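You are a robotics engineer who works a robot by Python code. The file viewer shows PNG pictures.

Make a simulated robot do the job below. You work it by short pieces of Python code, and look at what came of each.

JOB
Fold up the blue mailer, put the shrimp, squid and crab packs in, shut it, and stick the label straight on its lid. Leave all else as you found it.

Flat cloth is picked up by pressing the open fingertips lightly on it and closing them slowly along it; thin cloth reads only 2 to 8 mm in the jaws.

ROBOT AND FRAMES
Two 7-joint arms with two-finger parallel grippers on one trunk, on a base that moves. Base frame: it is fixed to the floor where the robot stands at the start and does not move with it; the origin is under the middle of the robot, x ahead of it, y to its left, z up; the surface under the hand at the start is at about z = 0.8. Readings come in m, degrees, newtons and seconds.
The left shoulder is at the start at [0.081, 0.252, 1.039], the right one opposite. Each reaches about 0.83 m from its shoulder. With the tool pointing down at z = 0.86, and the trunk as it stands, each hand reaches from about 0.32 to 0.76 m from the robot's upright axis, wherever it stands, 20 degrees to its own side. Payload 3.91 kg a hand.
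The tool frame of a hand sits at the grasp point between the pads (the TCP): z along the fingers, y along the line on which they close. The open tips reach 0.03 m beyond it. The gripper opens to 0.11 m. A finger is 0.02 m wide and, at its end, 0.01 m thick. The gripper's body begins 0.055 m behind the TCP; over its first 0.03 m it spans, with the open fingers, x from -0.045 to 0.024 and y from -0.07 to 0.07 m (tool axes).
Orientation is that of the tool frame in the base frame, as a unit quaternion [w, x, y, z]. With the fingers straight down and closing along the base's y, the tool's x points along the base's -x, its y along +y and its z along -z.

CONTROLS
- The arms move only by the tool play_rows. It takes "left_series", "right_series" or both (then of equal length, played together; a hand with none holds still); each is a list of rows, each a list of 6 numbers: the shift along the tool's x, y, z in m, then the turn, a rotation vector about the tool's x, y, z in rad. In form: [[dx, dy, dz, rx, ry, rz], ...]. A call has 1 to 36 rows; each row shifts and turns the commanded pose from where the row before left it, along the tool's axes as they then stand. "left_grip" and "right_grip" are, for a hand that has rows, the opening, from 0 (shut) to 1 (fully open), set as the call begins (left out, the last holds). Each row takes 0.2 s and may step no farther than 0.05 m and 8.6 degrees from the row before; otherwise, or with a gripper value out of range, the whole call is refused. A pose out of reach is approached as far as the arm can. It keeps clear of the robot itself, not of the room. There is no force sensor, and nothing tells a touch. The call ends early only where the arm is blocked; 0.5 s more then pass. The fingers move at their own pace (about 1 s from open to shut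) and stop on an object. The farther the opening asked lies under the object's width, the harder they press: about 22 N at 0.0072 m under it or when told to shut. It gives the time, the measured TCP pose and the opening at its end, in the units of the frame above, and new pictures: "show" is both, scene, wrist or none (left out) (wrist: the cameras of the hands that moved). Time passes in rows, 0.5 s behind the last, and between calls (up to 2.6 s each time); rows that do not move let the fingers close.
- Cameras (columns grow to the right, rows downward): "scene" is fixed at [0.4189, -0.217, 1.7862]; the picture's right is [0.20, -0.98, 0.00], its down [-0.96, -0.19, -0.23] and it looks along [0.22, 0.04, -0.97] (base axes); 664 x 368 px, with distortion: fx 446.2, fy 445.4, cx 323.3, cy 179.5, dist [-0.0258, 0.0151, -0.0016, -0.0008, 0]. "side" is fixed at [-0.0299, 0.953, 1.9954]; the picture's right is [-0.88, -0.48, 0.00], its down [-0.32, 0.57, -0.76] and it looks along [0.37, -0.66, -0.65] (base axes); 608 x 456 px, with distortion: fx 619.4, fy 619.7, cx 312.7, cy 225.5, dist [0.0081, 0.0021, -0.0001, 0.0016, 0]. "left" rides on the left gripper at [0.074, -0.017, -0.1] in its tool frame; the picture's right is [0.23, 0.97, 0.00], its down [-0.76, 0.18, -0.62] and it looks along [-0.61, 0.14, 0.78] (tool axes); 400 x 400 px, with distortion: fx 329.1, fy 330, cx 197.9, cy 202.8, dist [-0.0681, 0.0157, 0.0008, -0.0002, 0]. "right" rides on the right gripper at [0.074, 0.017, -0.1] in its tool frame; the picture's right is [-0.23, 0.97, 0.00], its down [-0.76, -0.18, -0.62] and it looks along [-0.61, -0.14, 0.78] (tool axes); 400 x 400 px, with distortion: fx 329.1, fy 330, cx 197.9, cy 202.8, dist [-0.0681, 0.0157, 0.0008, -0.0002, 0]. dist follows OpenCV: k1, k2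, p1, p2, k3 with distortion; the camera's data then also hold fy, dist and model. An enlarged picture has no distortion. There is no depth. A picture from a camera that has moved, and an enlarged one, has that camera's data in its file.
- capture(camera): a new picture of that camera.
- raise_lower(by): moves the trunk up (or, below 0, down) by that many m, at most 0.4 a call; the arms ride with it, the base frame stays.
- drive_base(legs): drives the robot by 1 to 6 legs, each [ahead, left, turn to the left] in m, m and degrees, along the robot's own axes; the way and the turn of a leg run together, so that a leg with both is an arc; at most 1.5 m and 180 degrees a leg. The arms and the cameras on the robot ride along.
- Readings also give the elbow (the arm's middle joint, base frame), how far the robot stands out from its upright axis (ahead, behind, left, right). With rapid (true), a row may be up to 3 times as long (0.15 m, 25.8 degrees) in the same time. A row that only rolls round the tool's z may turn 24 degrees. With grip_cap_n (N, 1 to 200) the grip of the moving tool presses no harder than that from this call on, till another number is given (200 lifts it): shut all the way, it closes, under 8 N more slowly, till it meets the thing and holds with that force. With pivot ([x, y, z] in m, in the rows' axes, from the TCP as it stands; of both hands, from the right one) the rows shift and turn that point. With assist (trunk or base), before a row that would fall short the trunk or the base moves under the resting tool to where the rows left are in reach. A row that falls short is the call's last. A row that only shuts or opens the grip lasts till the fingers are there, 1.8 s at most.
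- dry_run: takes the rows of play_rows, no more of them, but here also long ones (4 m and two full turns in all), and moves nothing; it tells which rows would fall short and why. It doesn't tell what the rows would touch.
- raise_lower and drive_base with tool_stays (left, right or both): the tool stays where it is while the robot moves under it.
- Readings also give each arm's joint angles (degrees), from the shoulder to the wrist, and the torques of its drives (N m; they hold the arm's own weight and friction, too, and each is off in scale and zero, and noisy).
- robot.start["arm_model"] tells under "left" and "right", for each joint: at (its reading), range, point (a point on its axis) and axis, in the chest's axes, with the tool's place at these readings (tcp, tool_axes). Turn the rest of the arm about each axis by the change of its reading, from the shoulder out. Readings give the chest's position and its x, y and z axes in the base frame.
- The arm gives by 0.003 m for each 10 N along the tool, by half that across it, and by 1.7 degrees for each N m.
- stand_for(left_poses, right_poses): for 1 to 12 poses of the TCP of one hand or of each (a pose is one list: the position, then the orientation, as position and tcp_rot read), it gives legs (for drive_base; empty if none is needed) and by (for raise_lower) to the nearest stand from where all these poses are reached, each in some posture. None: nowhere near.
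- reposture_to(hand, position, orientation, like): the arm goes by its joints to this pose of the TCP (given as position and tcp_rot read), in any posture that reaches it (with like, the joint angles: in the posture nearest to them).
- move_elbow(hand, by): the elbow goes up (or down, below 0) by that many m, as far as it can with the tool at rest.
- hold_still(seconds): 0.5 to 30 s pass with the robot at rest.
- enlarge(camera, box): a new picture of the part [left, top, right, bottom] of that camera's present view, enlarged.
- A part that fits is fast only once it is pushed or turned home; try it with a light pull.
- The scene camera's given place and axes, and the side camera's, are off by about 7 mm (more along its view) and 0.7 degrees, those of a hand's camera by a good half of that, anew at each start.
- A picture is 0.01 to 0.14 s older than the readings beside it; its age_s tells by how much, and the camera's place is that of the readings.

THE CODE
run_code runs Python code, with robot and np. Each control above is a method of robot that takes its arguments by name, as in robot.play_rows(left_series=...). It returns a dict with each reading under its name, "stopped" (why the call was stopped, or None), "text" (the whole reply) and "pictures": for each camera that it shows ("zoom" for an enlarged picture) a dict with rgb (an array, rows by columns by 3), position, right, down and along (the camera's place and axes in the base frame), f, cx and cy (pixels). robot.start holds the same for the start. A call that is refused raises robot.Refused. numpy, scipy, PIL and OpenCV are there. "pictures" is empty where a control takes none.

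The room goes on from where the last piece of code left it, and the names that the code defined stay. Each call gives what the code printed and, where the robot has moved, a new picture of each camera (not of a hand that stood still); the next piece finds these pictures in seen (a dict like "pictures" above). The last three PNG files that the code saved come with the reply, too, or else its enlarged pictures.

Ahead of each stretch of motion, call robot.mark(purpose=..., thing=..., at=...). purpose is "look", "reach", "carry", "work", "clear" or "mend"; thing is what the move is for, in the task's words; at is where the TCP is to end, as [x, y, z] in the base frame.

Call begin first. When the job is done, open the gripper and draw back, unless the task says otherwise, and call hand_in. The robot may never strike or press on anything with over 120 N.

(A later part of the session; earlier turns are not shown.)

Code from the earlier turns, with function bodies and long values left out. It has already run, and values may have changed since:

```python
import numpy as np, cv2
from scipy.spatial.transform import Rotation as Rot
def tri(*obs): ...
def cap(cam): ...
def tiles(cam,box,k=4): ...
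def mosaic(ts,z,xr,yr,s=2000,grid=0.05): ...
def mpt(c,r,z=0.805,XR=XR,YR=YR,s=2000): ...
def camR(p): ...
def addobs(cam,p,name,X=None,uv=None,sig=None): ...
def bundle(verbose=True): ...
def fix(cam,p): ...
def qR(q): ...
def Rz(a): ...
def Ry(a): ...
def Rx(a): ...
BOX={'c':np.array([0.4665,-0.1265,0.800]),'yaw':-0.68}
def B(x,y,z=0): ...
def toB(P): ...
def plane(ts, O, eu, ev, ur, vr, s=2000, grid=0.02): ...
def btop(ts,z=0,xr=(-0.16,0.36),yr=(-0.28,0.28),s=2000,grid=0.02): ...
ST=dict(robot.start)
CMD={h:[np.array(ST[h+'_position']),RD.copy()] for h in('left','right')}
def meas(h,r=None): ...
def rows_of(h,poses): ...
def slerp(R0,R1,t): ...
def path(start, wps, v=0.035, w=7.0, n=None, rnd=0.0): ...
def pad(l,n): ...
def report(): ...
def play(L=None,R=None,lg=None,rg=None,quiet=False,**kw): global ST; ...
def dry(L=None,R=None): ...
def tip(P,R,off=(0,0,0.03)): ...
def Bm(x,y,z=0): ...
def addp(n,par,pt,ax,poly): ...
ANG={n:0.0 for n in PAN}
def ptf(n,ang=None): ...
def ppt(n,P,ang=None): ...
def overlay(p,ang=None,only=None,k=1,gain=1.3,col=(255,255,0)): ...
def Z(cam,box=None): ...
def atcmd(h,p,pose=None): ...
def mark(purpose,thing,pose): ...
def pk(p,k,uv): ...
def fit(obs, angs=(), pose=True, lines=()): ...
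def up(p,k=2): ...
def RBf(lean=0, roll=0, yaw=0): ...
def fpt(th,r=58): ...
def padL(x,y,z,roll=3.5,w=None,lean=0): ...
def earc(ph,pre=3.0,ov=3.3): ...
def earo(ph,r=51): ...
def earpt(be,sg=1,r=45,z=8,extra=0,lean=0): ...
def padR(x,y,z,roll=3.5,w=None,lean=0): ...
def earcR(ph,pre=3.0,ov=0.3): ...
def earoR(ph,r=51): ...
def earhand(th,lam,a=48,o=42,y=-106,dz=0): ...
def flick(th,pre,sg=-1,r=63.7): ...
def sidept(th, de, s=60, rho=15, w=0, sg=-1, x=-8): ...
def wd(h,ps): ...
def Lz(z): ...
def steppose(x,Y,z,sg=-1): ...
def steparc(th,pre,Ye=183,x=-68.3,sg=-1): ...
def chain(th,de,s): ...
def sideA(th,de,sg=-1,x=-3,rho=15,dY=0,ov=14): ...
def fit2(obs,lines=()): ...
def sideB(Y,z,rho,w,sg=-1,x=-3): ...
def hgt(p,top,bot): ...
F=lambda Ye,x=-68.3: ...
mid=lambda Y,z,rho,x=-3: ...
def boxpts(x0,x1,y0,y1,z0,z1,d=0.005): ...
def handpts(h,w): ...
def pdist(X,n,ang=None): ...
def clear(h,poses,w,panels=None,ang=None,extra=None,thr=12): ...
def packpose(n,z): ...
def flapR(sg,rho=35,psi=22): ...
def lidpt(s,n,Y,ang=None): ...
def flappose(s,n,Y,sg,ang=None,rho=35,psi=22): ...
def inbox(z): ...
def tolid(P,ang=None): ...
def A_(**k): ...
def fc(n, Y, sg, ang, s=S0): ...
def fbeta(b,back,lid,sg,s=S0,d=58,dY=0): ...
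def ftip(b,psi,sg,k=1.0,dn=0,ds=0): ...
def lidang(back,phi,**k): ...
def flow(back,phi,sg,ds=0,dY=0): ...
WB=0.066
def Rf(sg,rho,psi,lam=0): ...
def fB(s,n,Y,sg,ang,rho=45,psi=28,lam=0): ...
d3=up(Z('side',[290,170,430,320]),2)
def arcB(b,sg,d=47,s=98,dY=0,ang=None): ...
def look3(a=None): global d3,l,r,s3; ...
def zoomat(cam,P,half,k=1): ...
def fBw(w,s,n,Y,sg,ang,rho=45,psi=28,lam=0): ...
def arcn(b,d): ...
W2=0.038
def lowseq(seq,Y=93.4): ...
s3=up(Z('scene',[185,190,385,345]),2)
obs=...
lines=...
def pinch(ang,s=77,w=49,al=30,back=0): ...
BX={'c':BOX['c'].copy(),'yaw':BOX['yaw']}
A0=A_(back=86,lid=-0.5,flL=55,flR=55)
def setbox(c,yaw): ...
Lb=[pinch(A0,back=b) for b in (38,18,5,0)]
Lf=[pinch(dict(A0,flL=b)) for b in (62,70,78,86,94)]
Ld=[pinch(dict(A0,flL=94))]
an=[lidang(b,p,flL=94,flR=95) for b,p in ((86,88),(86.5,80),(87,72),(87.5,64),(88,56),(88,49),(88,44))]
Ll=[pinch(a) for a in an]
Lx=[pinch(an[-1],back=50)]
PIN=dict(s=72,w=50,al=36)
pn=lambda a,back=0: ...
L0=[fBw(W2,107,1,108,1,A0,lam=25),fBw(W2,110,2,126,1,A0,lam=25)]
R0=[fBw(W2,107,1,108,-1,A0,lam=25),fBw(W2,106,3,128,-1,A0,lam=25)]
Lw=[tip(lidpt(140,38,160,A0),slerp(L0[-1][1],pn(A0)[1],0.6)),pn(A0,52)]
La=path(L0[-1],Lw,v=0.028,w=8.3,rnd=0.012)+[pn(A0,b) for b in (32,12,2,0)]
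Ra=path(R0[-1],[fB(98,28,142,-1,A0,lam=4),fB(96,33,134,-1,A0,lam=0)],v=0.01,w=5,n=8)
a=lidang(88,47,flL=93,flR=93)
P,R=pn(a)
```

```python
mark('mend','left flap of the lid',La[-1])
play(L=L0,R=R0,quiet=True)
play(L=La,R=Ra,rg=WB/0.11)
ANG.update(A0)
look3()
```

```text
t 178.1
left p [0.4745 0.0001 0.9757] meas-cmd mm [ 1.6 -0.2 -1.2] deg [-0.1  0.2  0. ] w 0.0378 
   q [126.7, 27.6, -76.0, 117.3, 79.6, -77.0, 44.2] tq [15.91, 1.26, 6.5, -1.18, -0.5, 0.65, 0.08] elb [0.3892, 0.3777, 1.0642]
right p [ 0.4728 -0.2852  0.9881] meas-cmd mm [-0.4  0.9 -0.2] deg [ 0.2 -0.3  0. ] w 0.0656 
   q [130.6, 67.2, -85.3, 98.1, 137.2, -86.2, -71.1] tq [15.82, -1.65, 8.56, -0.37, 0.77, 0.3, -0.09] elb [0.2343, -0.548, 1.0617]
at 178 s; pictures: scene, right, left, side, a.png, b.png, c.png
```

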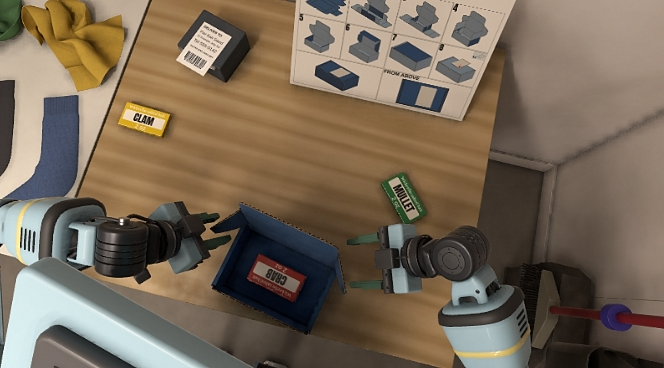

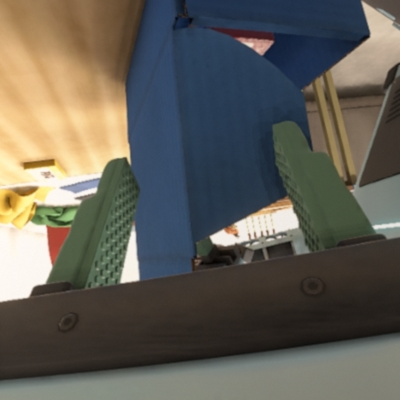

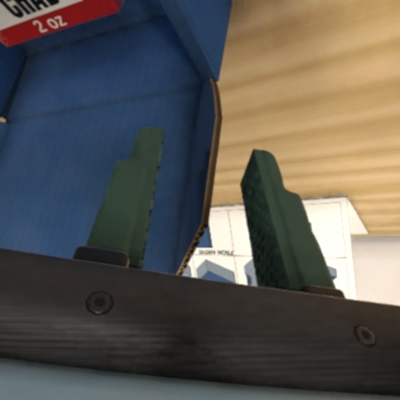

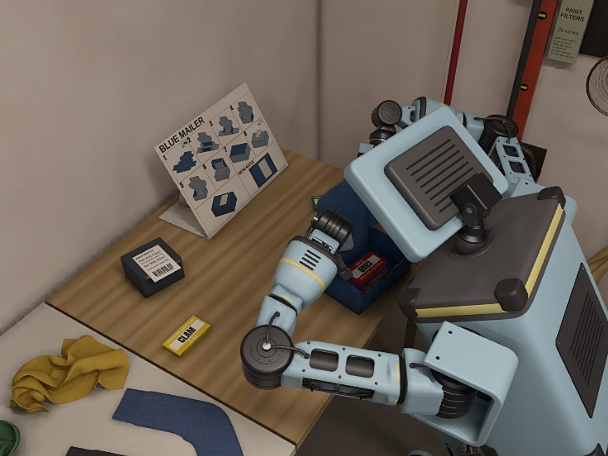

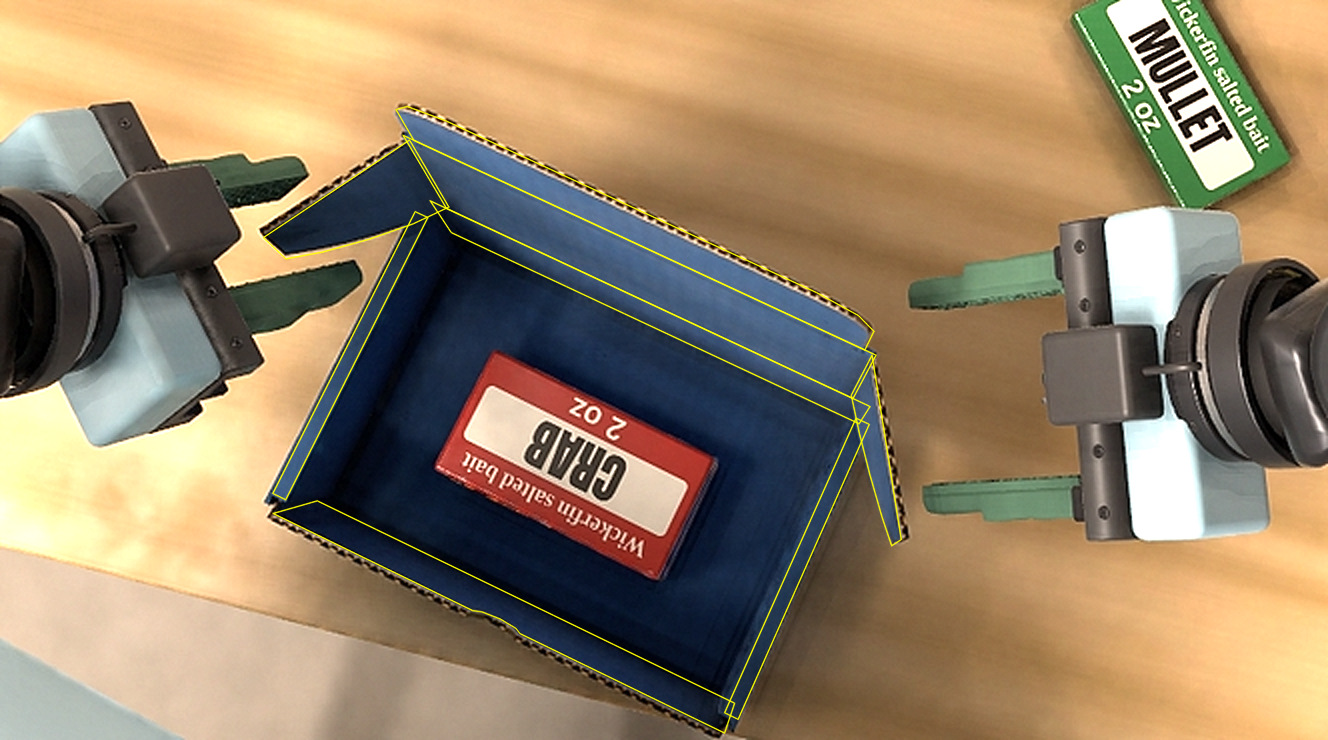

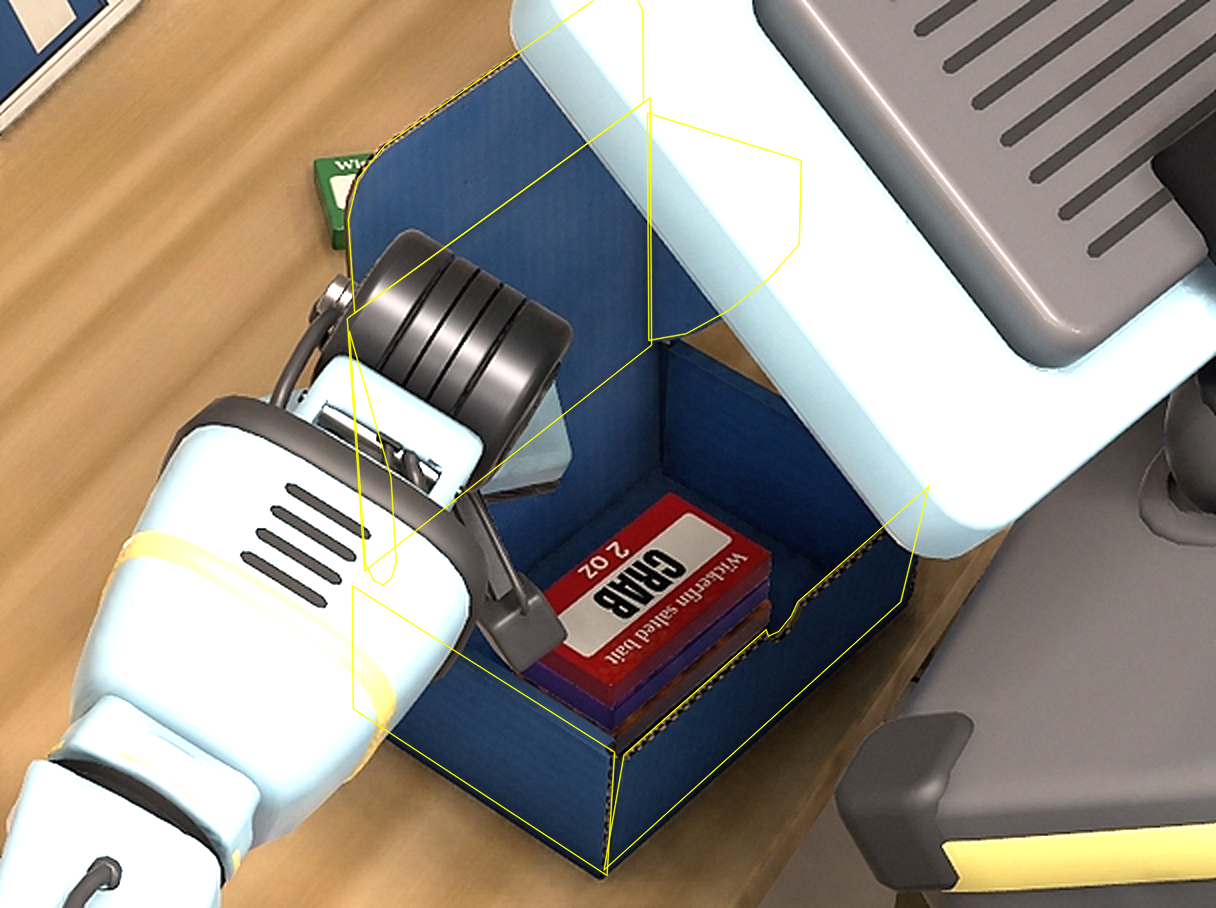

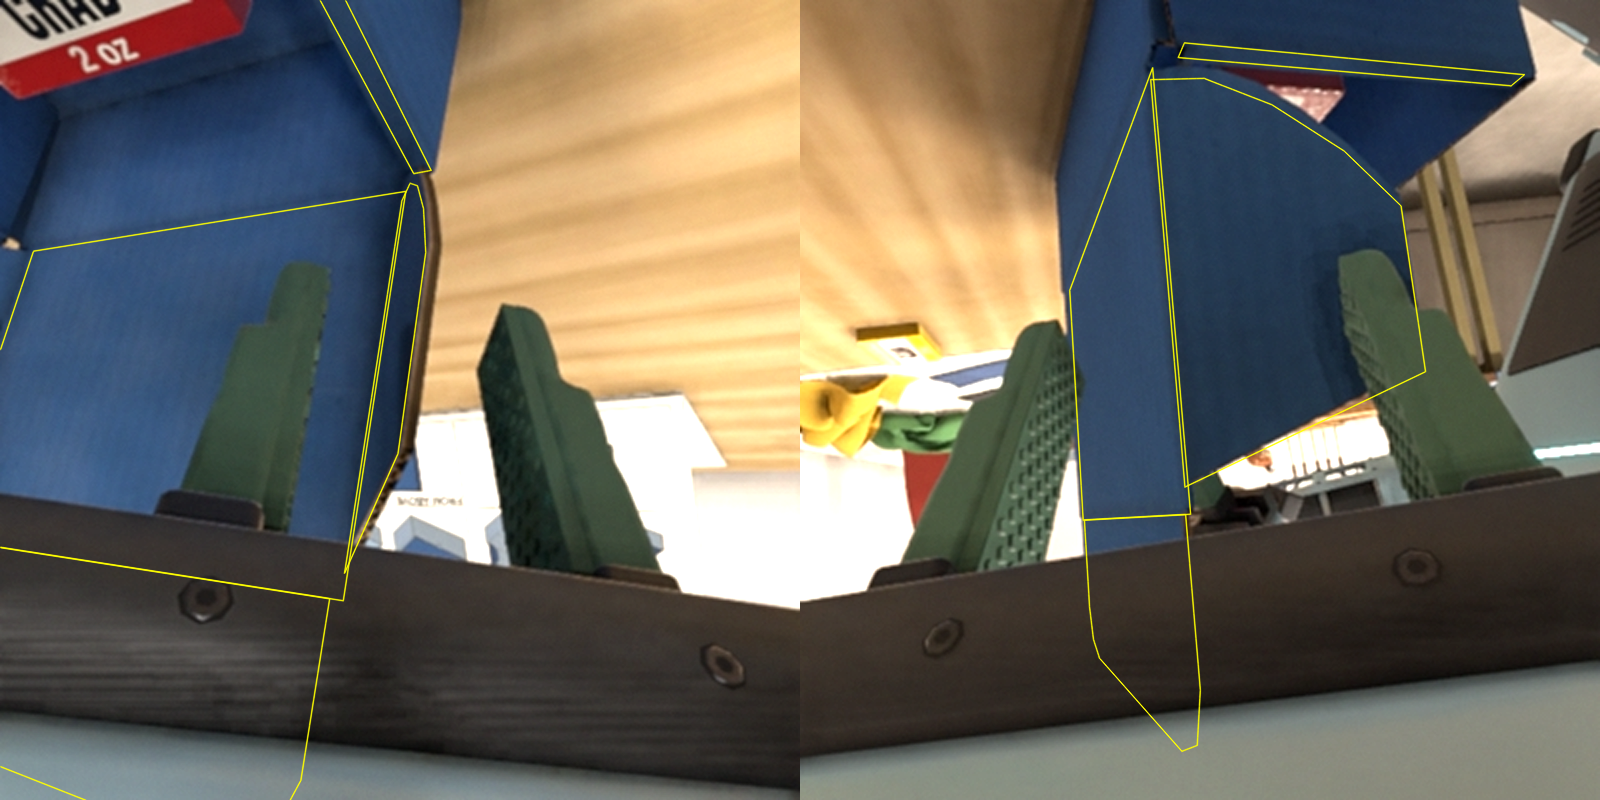

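```python
import inspect
print(A0, BOX, PIN if 'PIN' in globals() else None)
print(CMD)
look3(A0)
```

```text
{'base': 0.0, 'front': np.float64(85.70110217256443), 'back': 86, 'lid': -0.5, 'tuck': 0.0, 'feL': np.float64(84.54350217784328), 'beL': np.float64(83.95703377560534), 'flL': 55, 'outL': np.float64(89.14110245173737), 'rollL': 90, 'inL': 90, 'slot0L': 0.0, 'slot1L': 0.0, 'feR': np.float64(87.54317281453123), 'beR': 90, 'flR': 55, 'outR': 90, 'rollR': 90, 'inR': 90, 'slot0R': 0.0, 'slot1R': 0.0} {'c': array([ 0.4165, -0.1264,  0.8028]), 'yaw': np.float64(-12.933387756156863)} {'s': 72, 'w': 50, 'al': 36}
{'left': [array([0.4729, 0.0003, 0.9769]), array([[-0.585 ,  0.7406,  0.3305],
       [ 0.6105,  0.6704, -0.4218],
       [-0.534 , -0.045 , -0.8443]])], 'right': [array([ 0.4732, -0.2861,  0.9883]), array([[ 0.1838, -0.9656, -0.1838],
       [-0.6828, -0.2599,  0.6828],
       [-0.7071,  0.    , -0.7071]])]}
at 178 s; pictures: a.png, b.png, c.png
```

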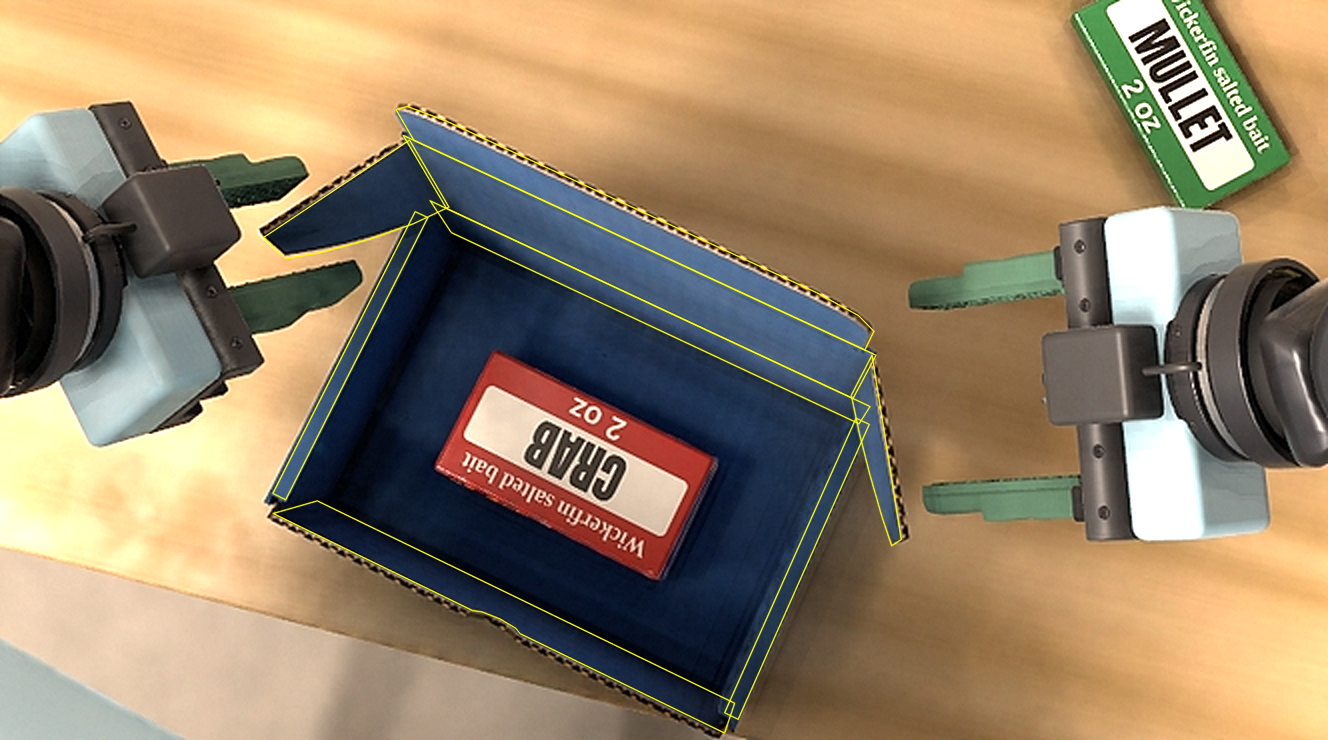

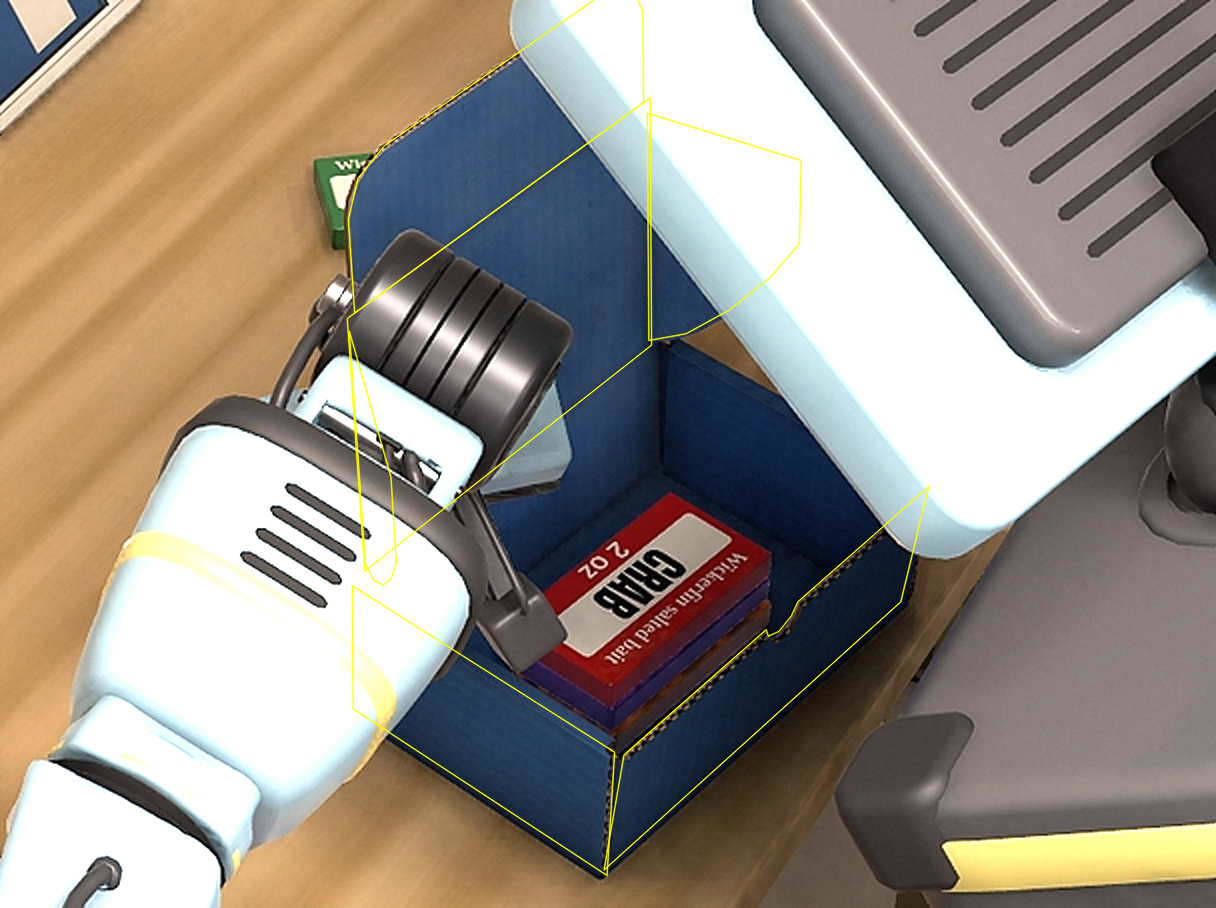

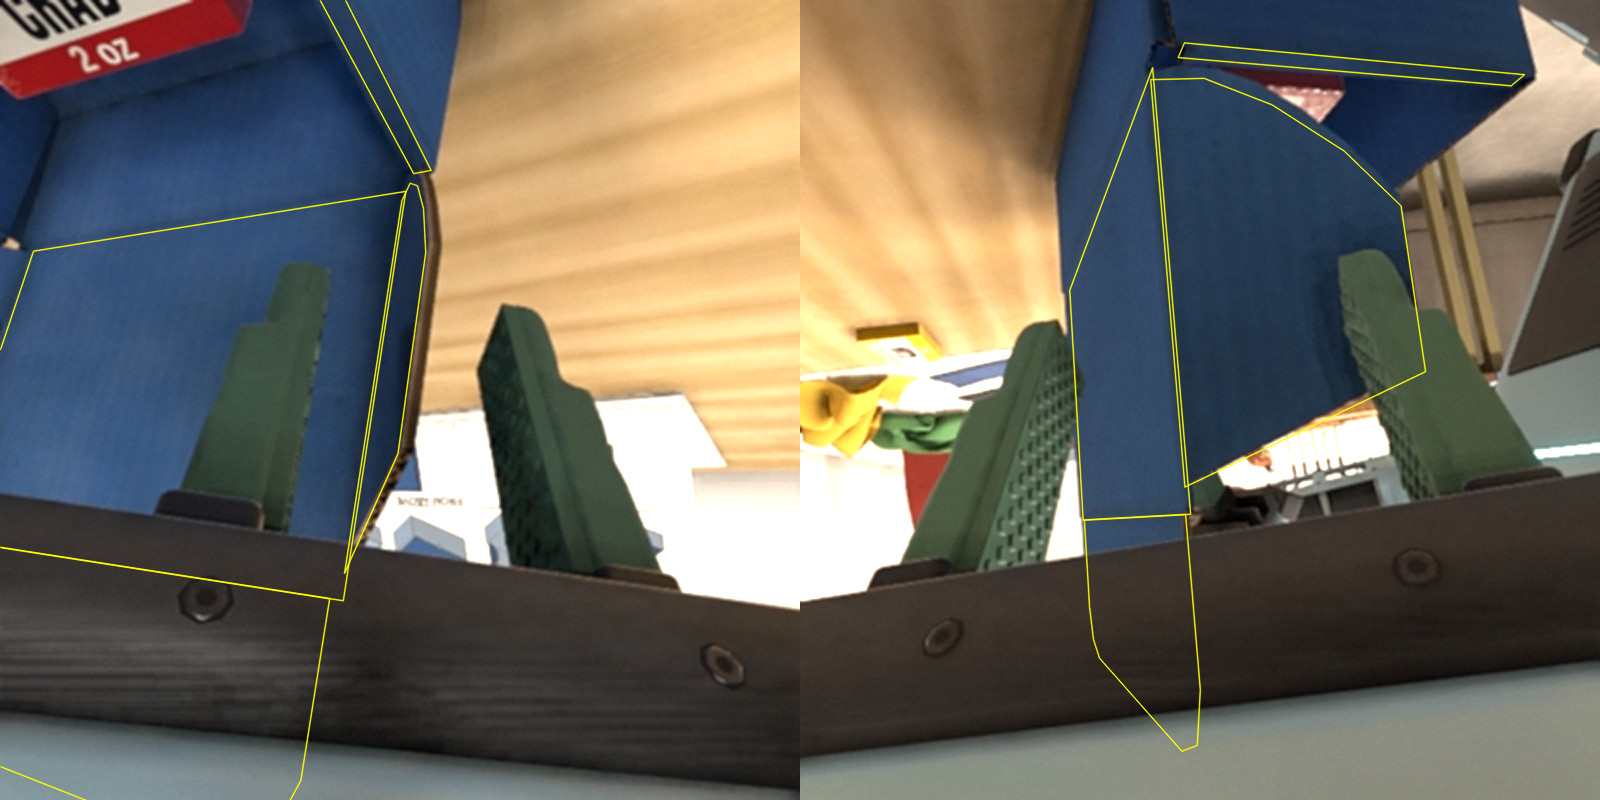

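```python
mark('reach','blue mailer lid flap',CMD['left'])
play(L=[tuple(CMD['left'])],lg=0.0)
print(ST['text'][:1200])
look3(A0)
```

```text
t 178.9
left p [0.4746 0.0001 0.9758] meas-cmd mm [ 1.7 -0.2 -1.1] deg [ 0.1  0.1 -0. ] w 0.0025 
   q [126.7, 27.5, -76.1, 117.3, 79.6, -77.1, 44.1] tq [16.28, 0.52, 6.11, -1.5, -0.45, 0.58, 0.14] elb [0.3892, 0.3777, 1.0642]
right p [ 0.4729 -0.2853  0.988 ] meas-cmd mm [-0.3  0.8 -0.3] deg [ 0.1 -0.1  0.1] w 0.0656 
   q [130.5, 67.2, -85.3, 98.1, 137.2, -86.2, -71.1] tq [16.01, -1.45, 8.34, -0.54, 0.72, 0.29, -0.14] elb [0.2343, -0.548, 1.0617]
clock: 178.9
left_position: [0.4746, 0.0001, 0.9758]
left_tcp_rot: [0.244, 0.384, 0.881, -0.132]
left_grip_width: 0.0025
left_joint angles: [126.7, 27.5, -76.1, 117.3, 79.6, -77.1, 44.1]
left_joint torques: [16.28, 0.52, 6.11, -1.5, -0.45, 0.58, 0.14]
left_elbow: [0.3892, 0.3777, 1.0642]
right_position: [0.4729, -0.2853, 0.988]
right_tcp_rot: [-0.234, 0.734, -0.561, -0.304]
right_grip_width: 0.0656
right_joint angles: [130.5, 67.2, -85.3, 98.1, 137.2, -86.2, -71.1]
right_joint torques: [16.01, -1.45, 8.34, -0.54, 0.72, 0.29, -0.14]
right_elbow: [0.2343, -0.548, 1.0617]
left joints allow a turn about the tool's z of: [210.0, -130.0]
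trunk travel left (down, up): [-0.301, 0.213]
robot x, y, heading: [0.0017, 0.0002, -0.3]
stands out: [0.565, 0.315, 0.446, 0.614]
chest position: [0.0629, -0.0004, 1.0522]
chest axes: [[0.834, 0.0, -0.5518], [0.0, 1.0, 0.0], [0.5518, 0.0, 0.834]]
at 179 s; pictures: scene, left, side, a.png, b.png, c.png
```

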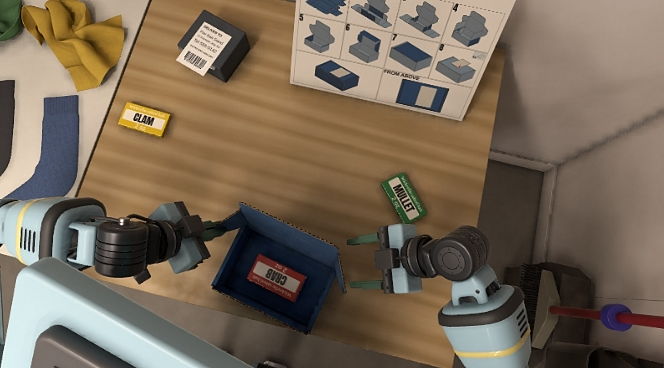

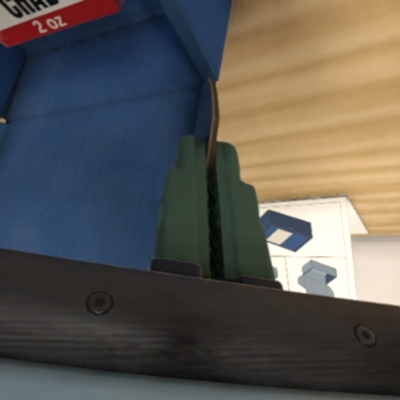

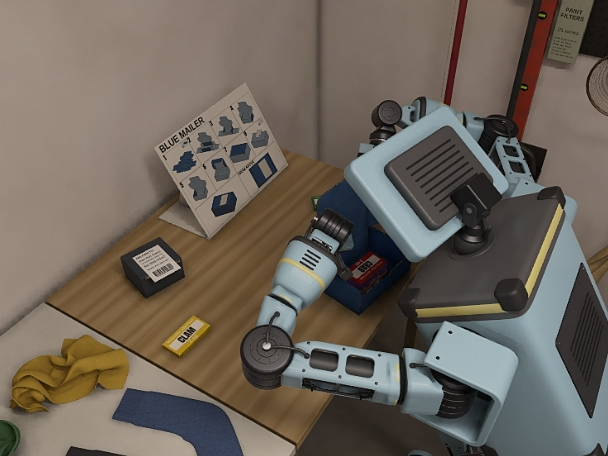

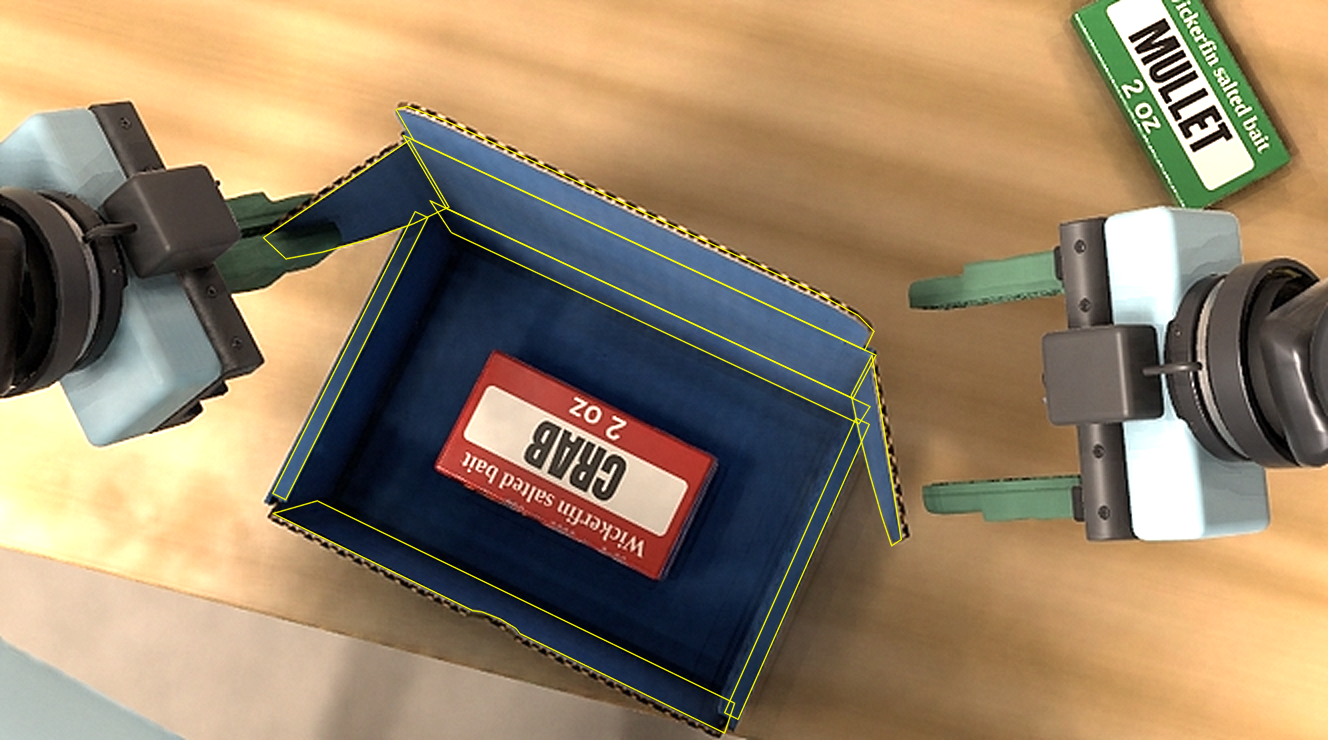

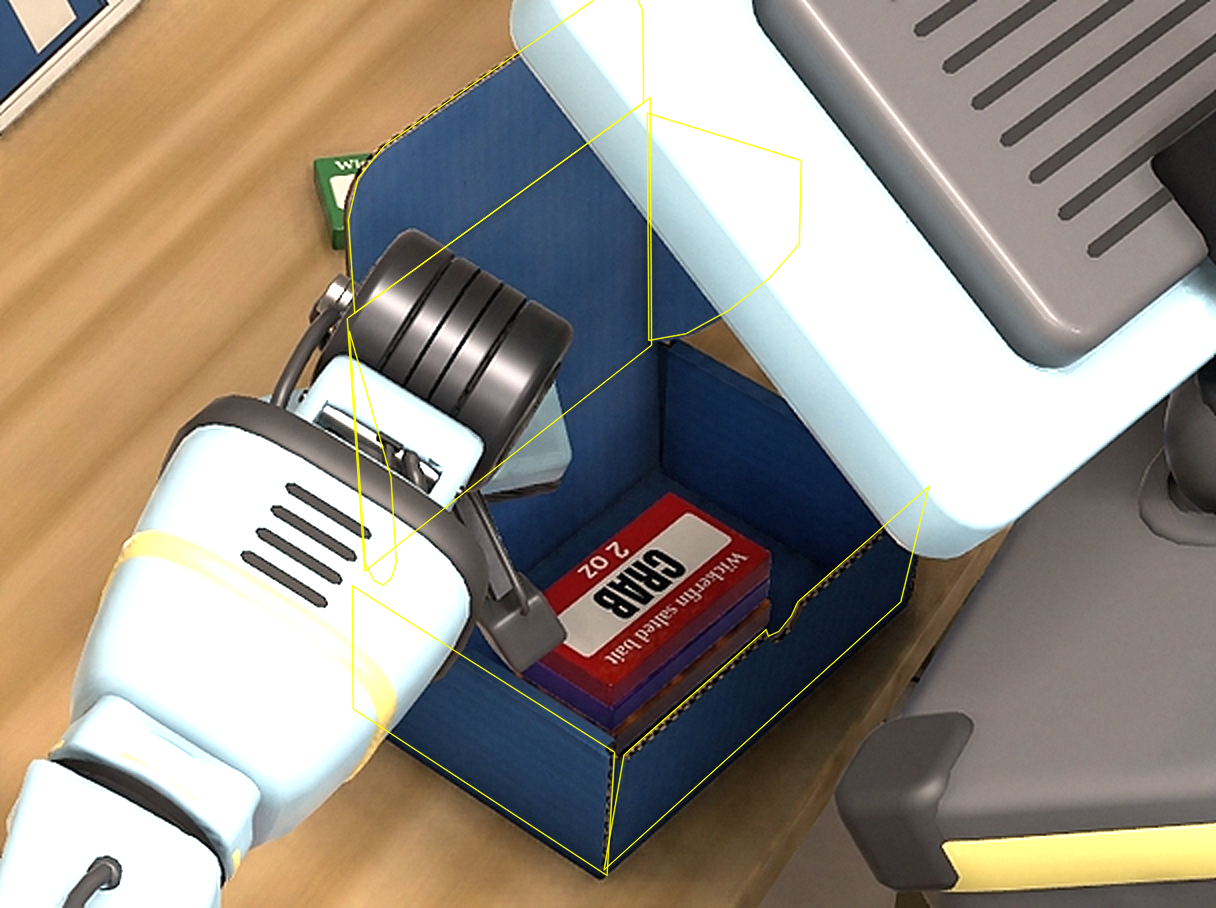

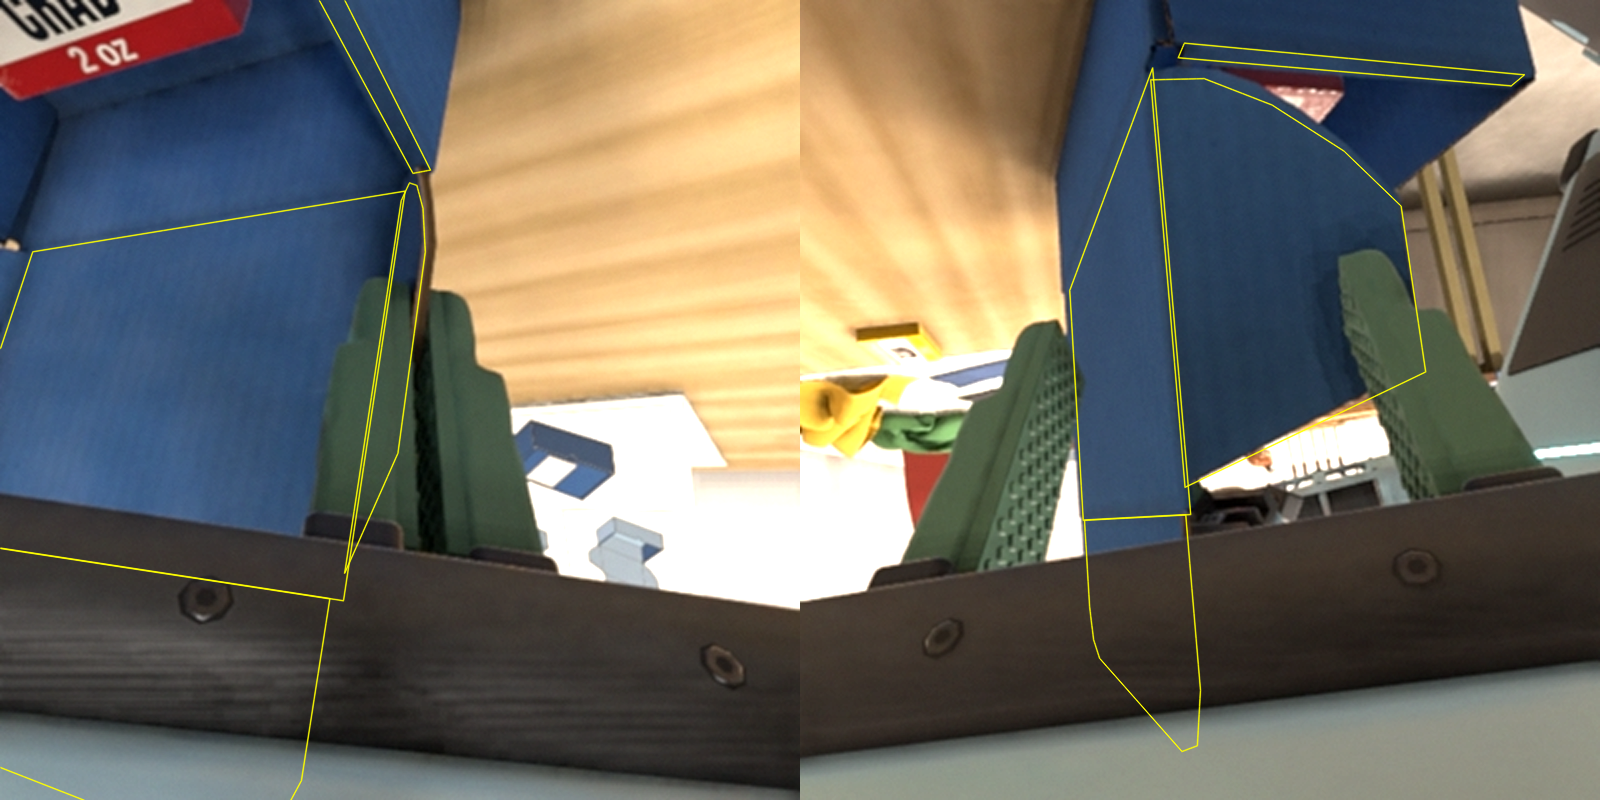

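```python
bs=[55,59,65,71,77,83,88,92,94.5]
Ls=[pn(dict(A0,flL=b)) for b in bs]
bR=[55,60,66,72,78,84,89,93,95]
Rs=[arcB(b,-1,d=47,s=97,dY=-2.1*(b-55)/40,ang=A0) for b in bR]
for p,R in Rs: print(np.round(tolid(p+R@np.array([-0.010,WB/2,0.029]),A0),1))
print(dry(Ls,Rs))
```

```text
[  97.    37.7 -125.4]
[  97.    40.  -121.7]
[  97.    42.4 -117.1]
[  97.    44.3 -112.2]
[  97.    45.7 -107.2]
[  97.    46.6 -102. ]
[ 97.   47.  -97.7]
[ 97.   47.  -94.2]
[ 97.   46.9 -92.4]
every row is in reach
None
at 179 s; pictures: scene, side
```

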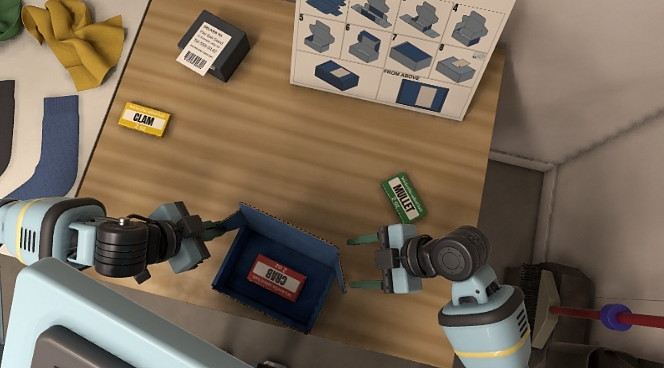

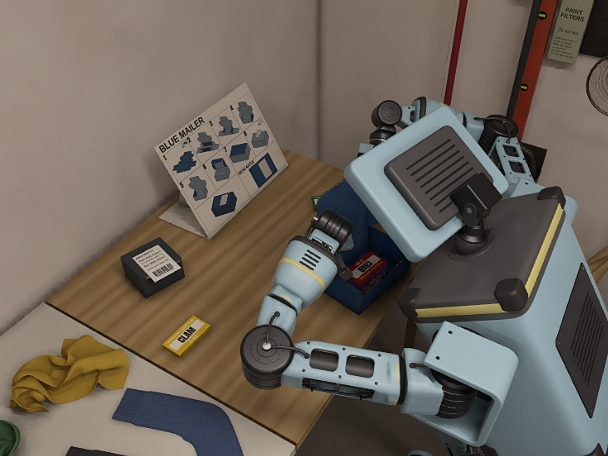

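```python
mark('work','blue mailer lid flaps',Ls[-1])
play(Ls,Rs)
A1=dict(A0,flL=94.5,flR=95)
look3(A1)
```

```text
t 181.1
left p [ 0.452  -0.041   0.9754] meas-cmd mm [ 0.7 -1.  -2.5] deg [ 0.3 -0.   0.4] w 0.0023 
   q [134.9, 9.1, -82.4, 113.2, 72.5, -97.7, 93.7] tq [15.41, 0.64, 6.68, -1.08, -0.63, 0.6, 0.0] elb [0.4099, 0.2757, 1.1075]
right p [ 0.4675 -0.2424  0.9896] meas-cmd mm [-1.5  0.1 -0.8] deg [-0.  -0.2  0.2] w 0.066 
   q [131.6, 64.3, -85.8, 102.6, 136.9, -81.1, -65.8] tq [16.09, -1.68, 8.6, -0.11, 0.79, 0.7, -0.03] elb [0.2481, -0.5406, 1.0633]
at 181 s; pictures: scene, right, left, side, a.png, b.png, c.png
```

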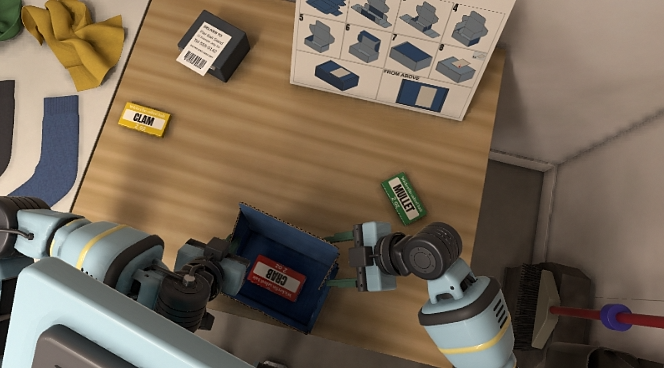

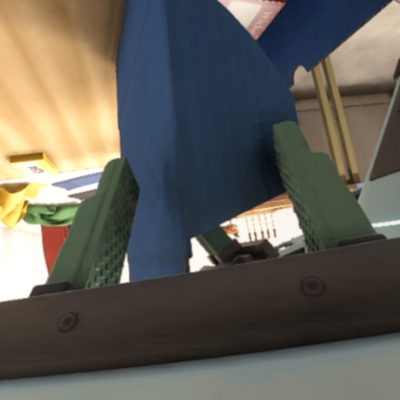

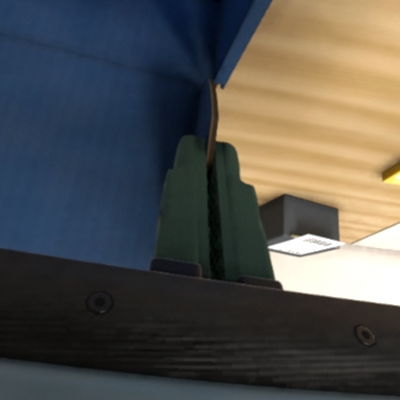

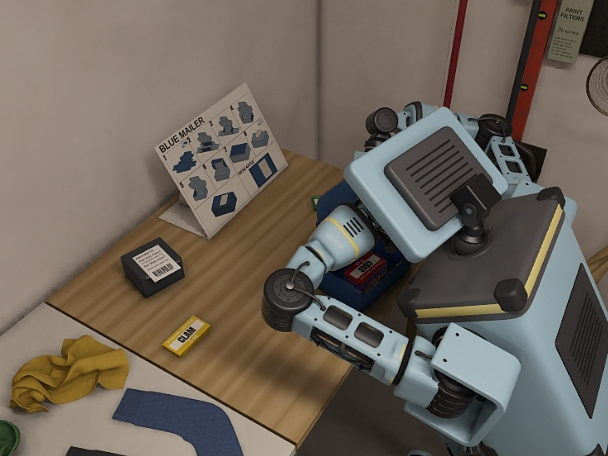

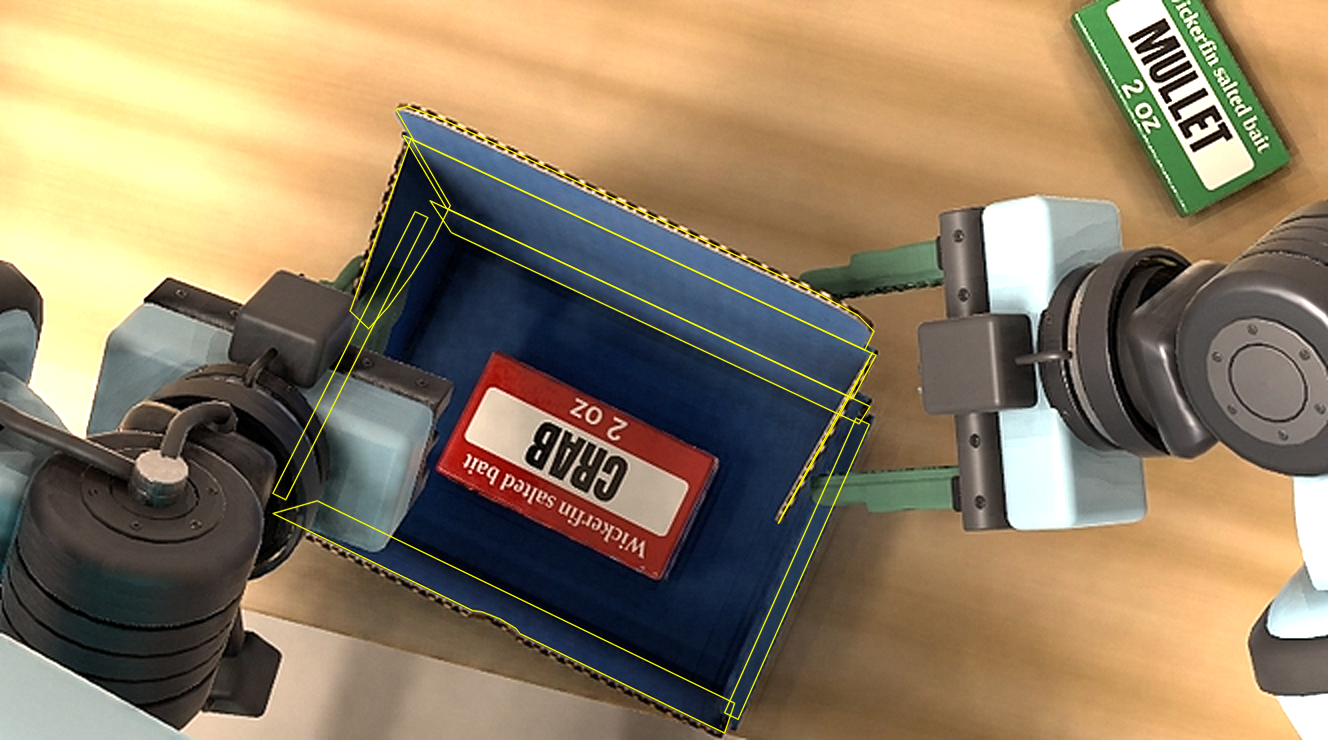

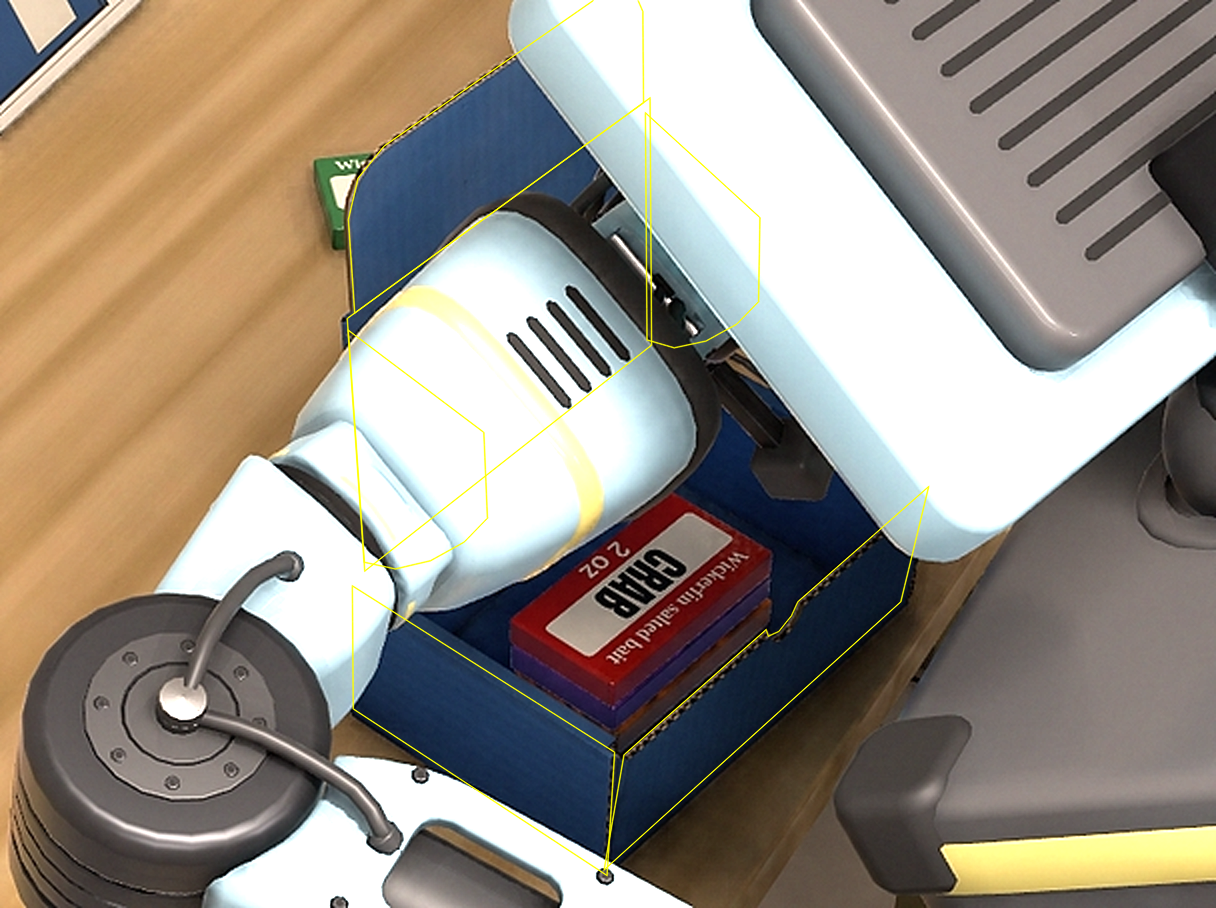

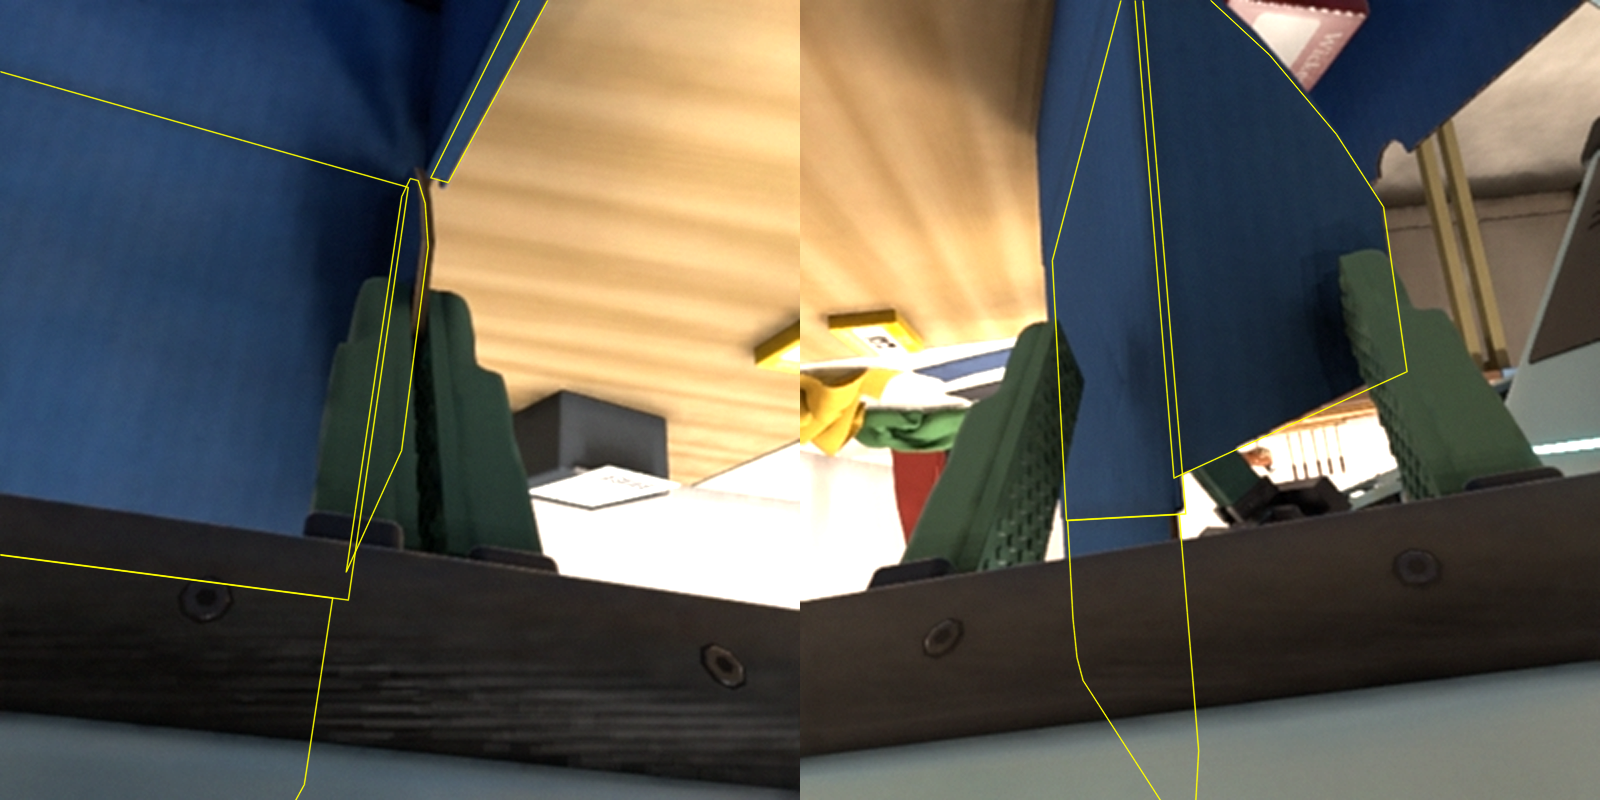

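```python
c0=BOX['c'].copy();y0=BOX['yaw']
c1=np.array([0.500,-0.120,0.8028]);y1=-10.0
Ls=[];Rs=[]
for t in [0.06,0.2,0.38,0.58,0.78,0.93,1.0]:
    setbox(c0+(c1-c0)*t,y0+(y1-y0)*t)
    Ls.append(pn(A1));Rs.append(arcB(95,-1,d=47,s=97,dY=-2.1,ang=A1))
dry(Ls,Rs)
mark('carry','blue mailer',Ls[-1])
play(Ls,Rs)
look3(A1)
```

```text
every row is in reach
t 183.0
left p [ 0.5308 -0.0309  0.977 ] meas-cmd mm [ 0.5  1.  -0.9] deg [0.3 0.4 0.2] w 0.0023 
   q [133.1, 10.2, -83.8, 99.8, 69.7, -93.4, 82.5] tq [18.07, 0.74, 7.52, -1.12, -0.92, 0.66, 0.05] elb [0.4081, 0.2824, 1.1002]
right p [ 0.5581 -0.2331  0.9886] meas-cmd mm [-0.3  0.1 -1.8] deg [ 0.1  0.2 -0.1] w 0.066 
   q [130.4, 48.6, -86.9, 77.2, 136.8, -88.8, -75.6] tq [21.83, -1.92, 8.53, 0.14, 0.77, 0.62, -0.03] elb [0.3213, -0.48, 1.072]
at 183 s; pictures: scene, right, left, side, a.png, b.png, c.png
```

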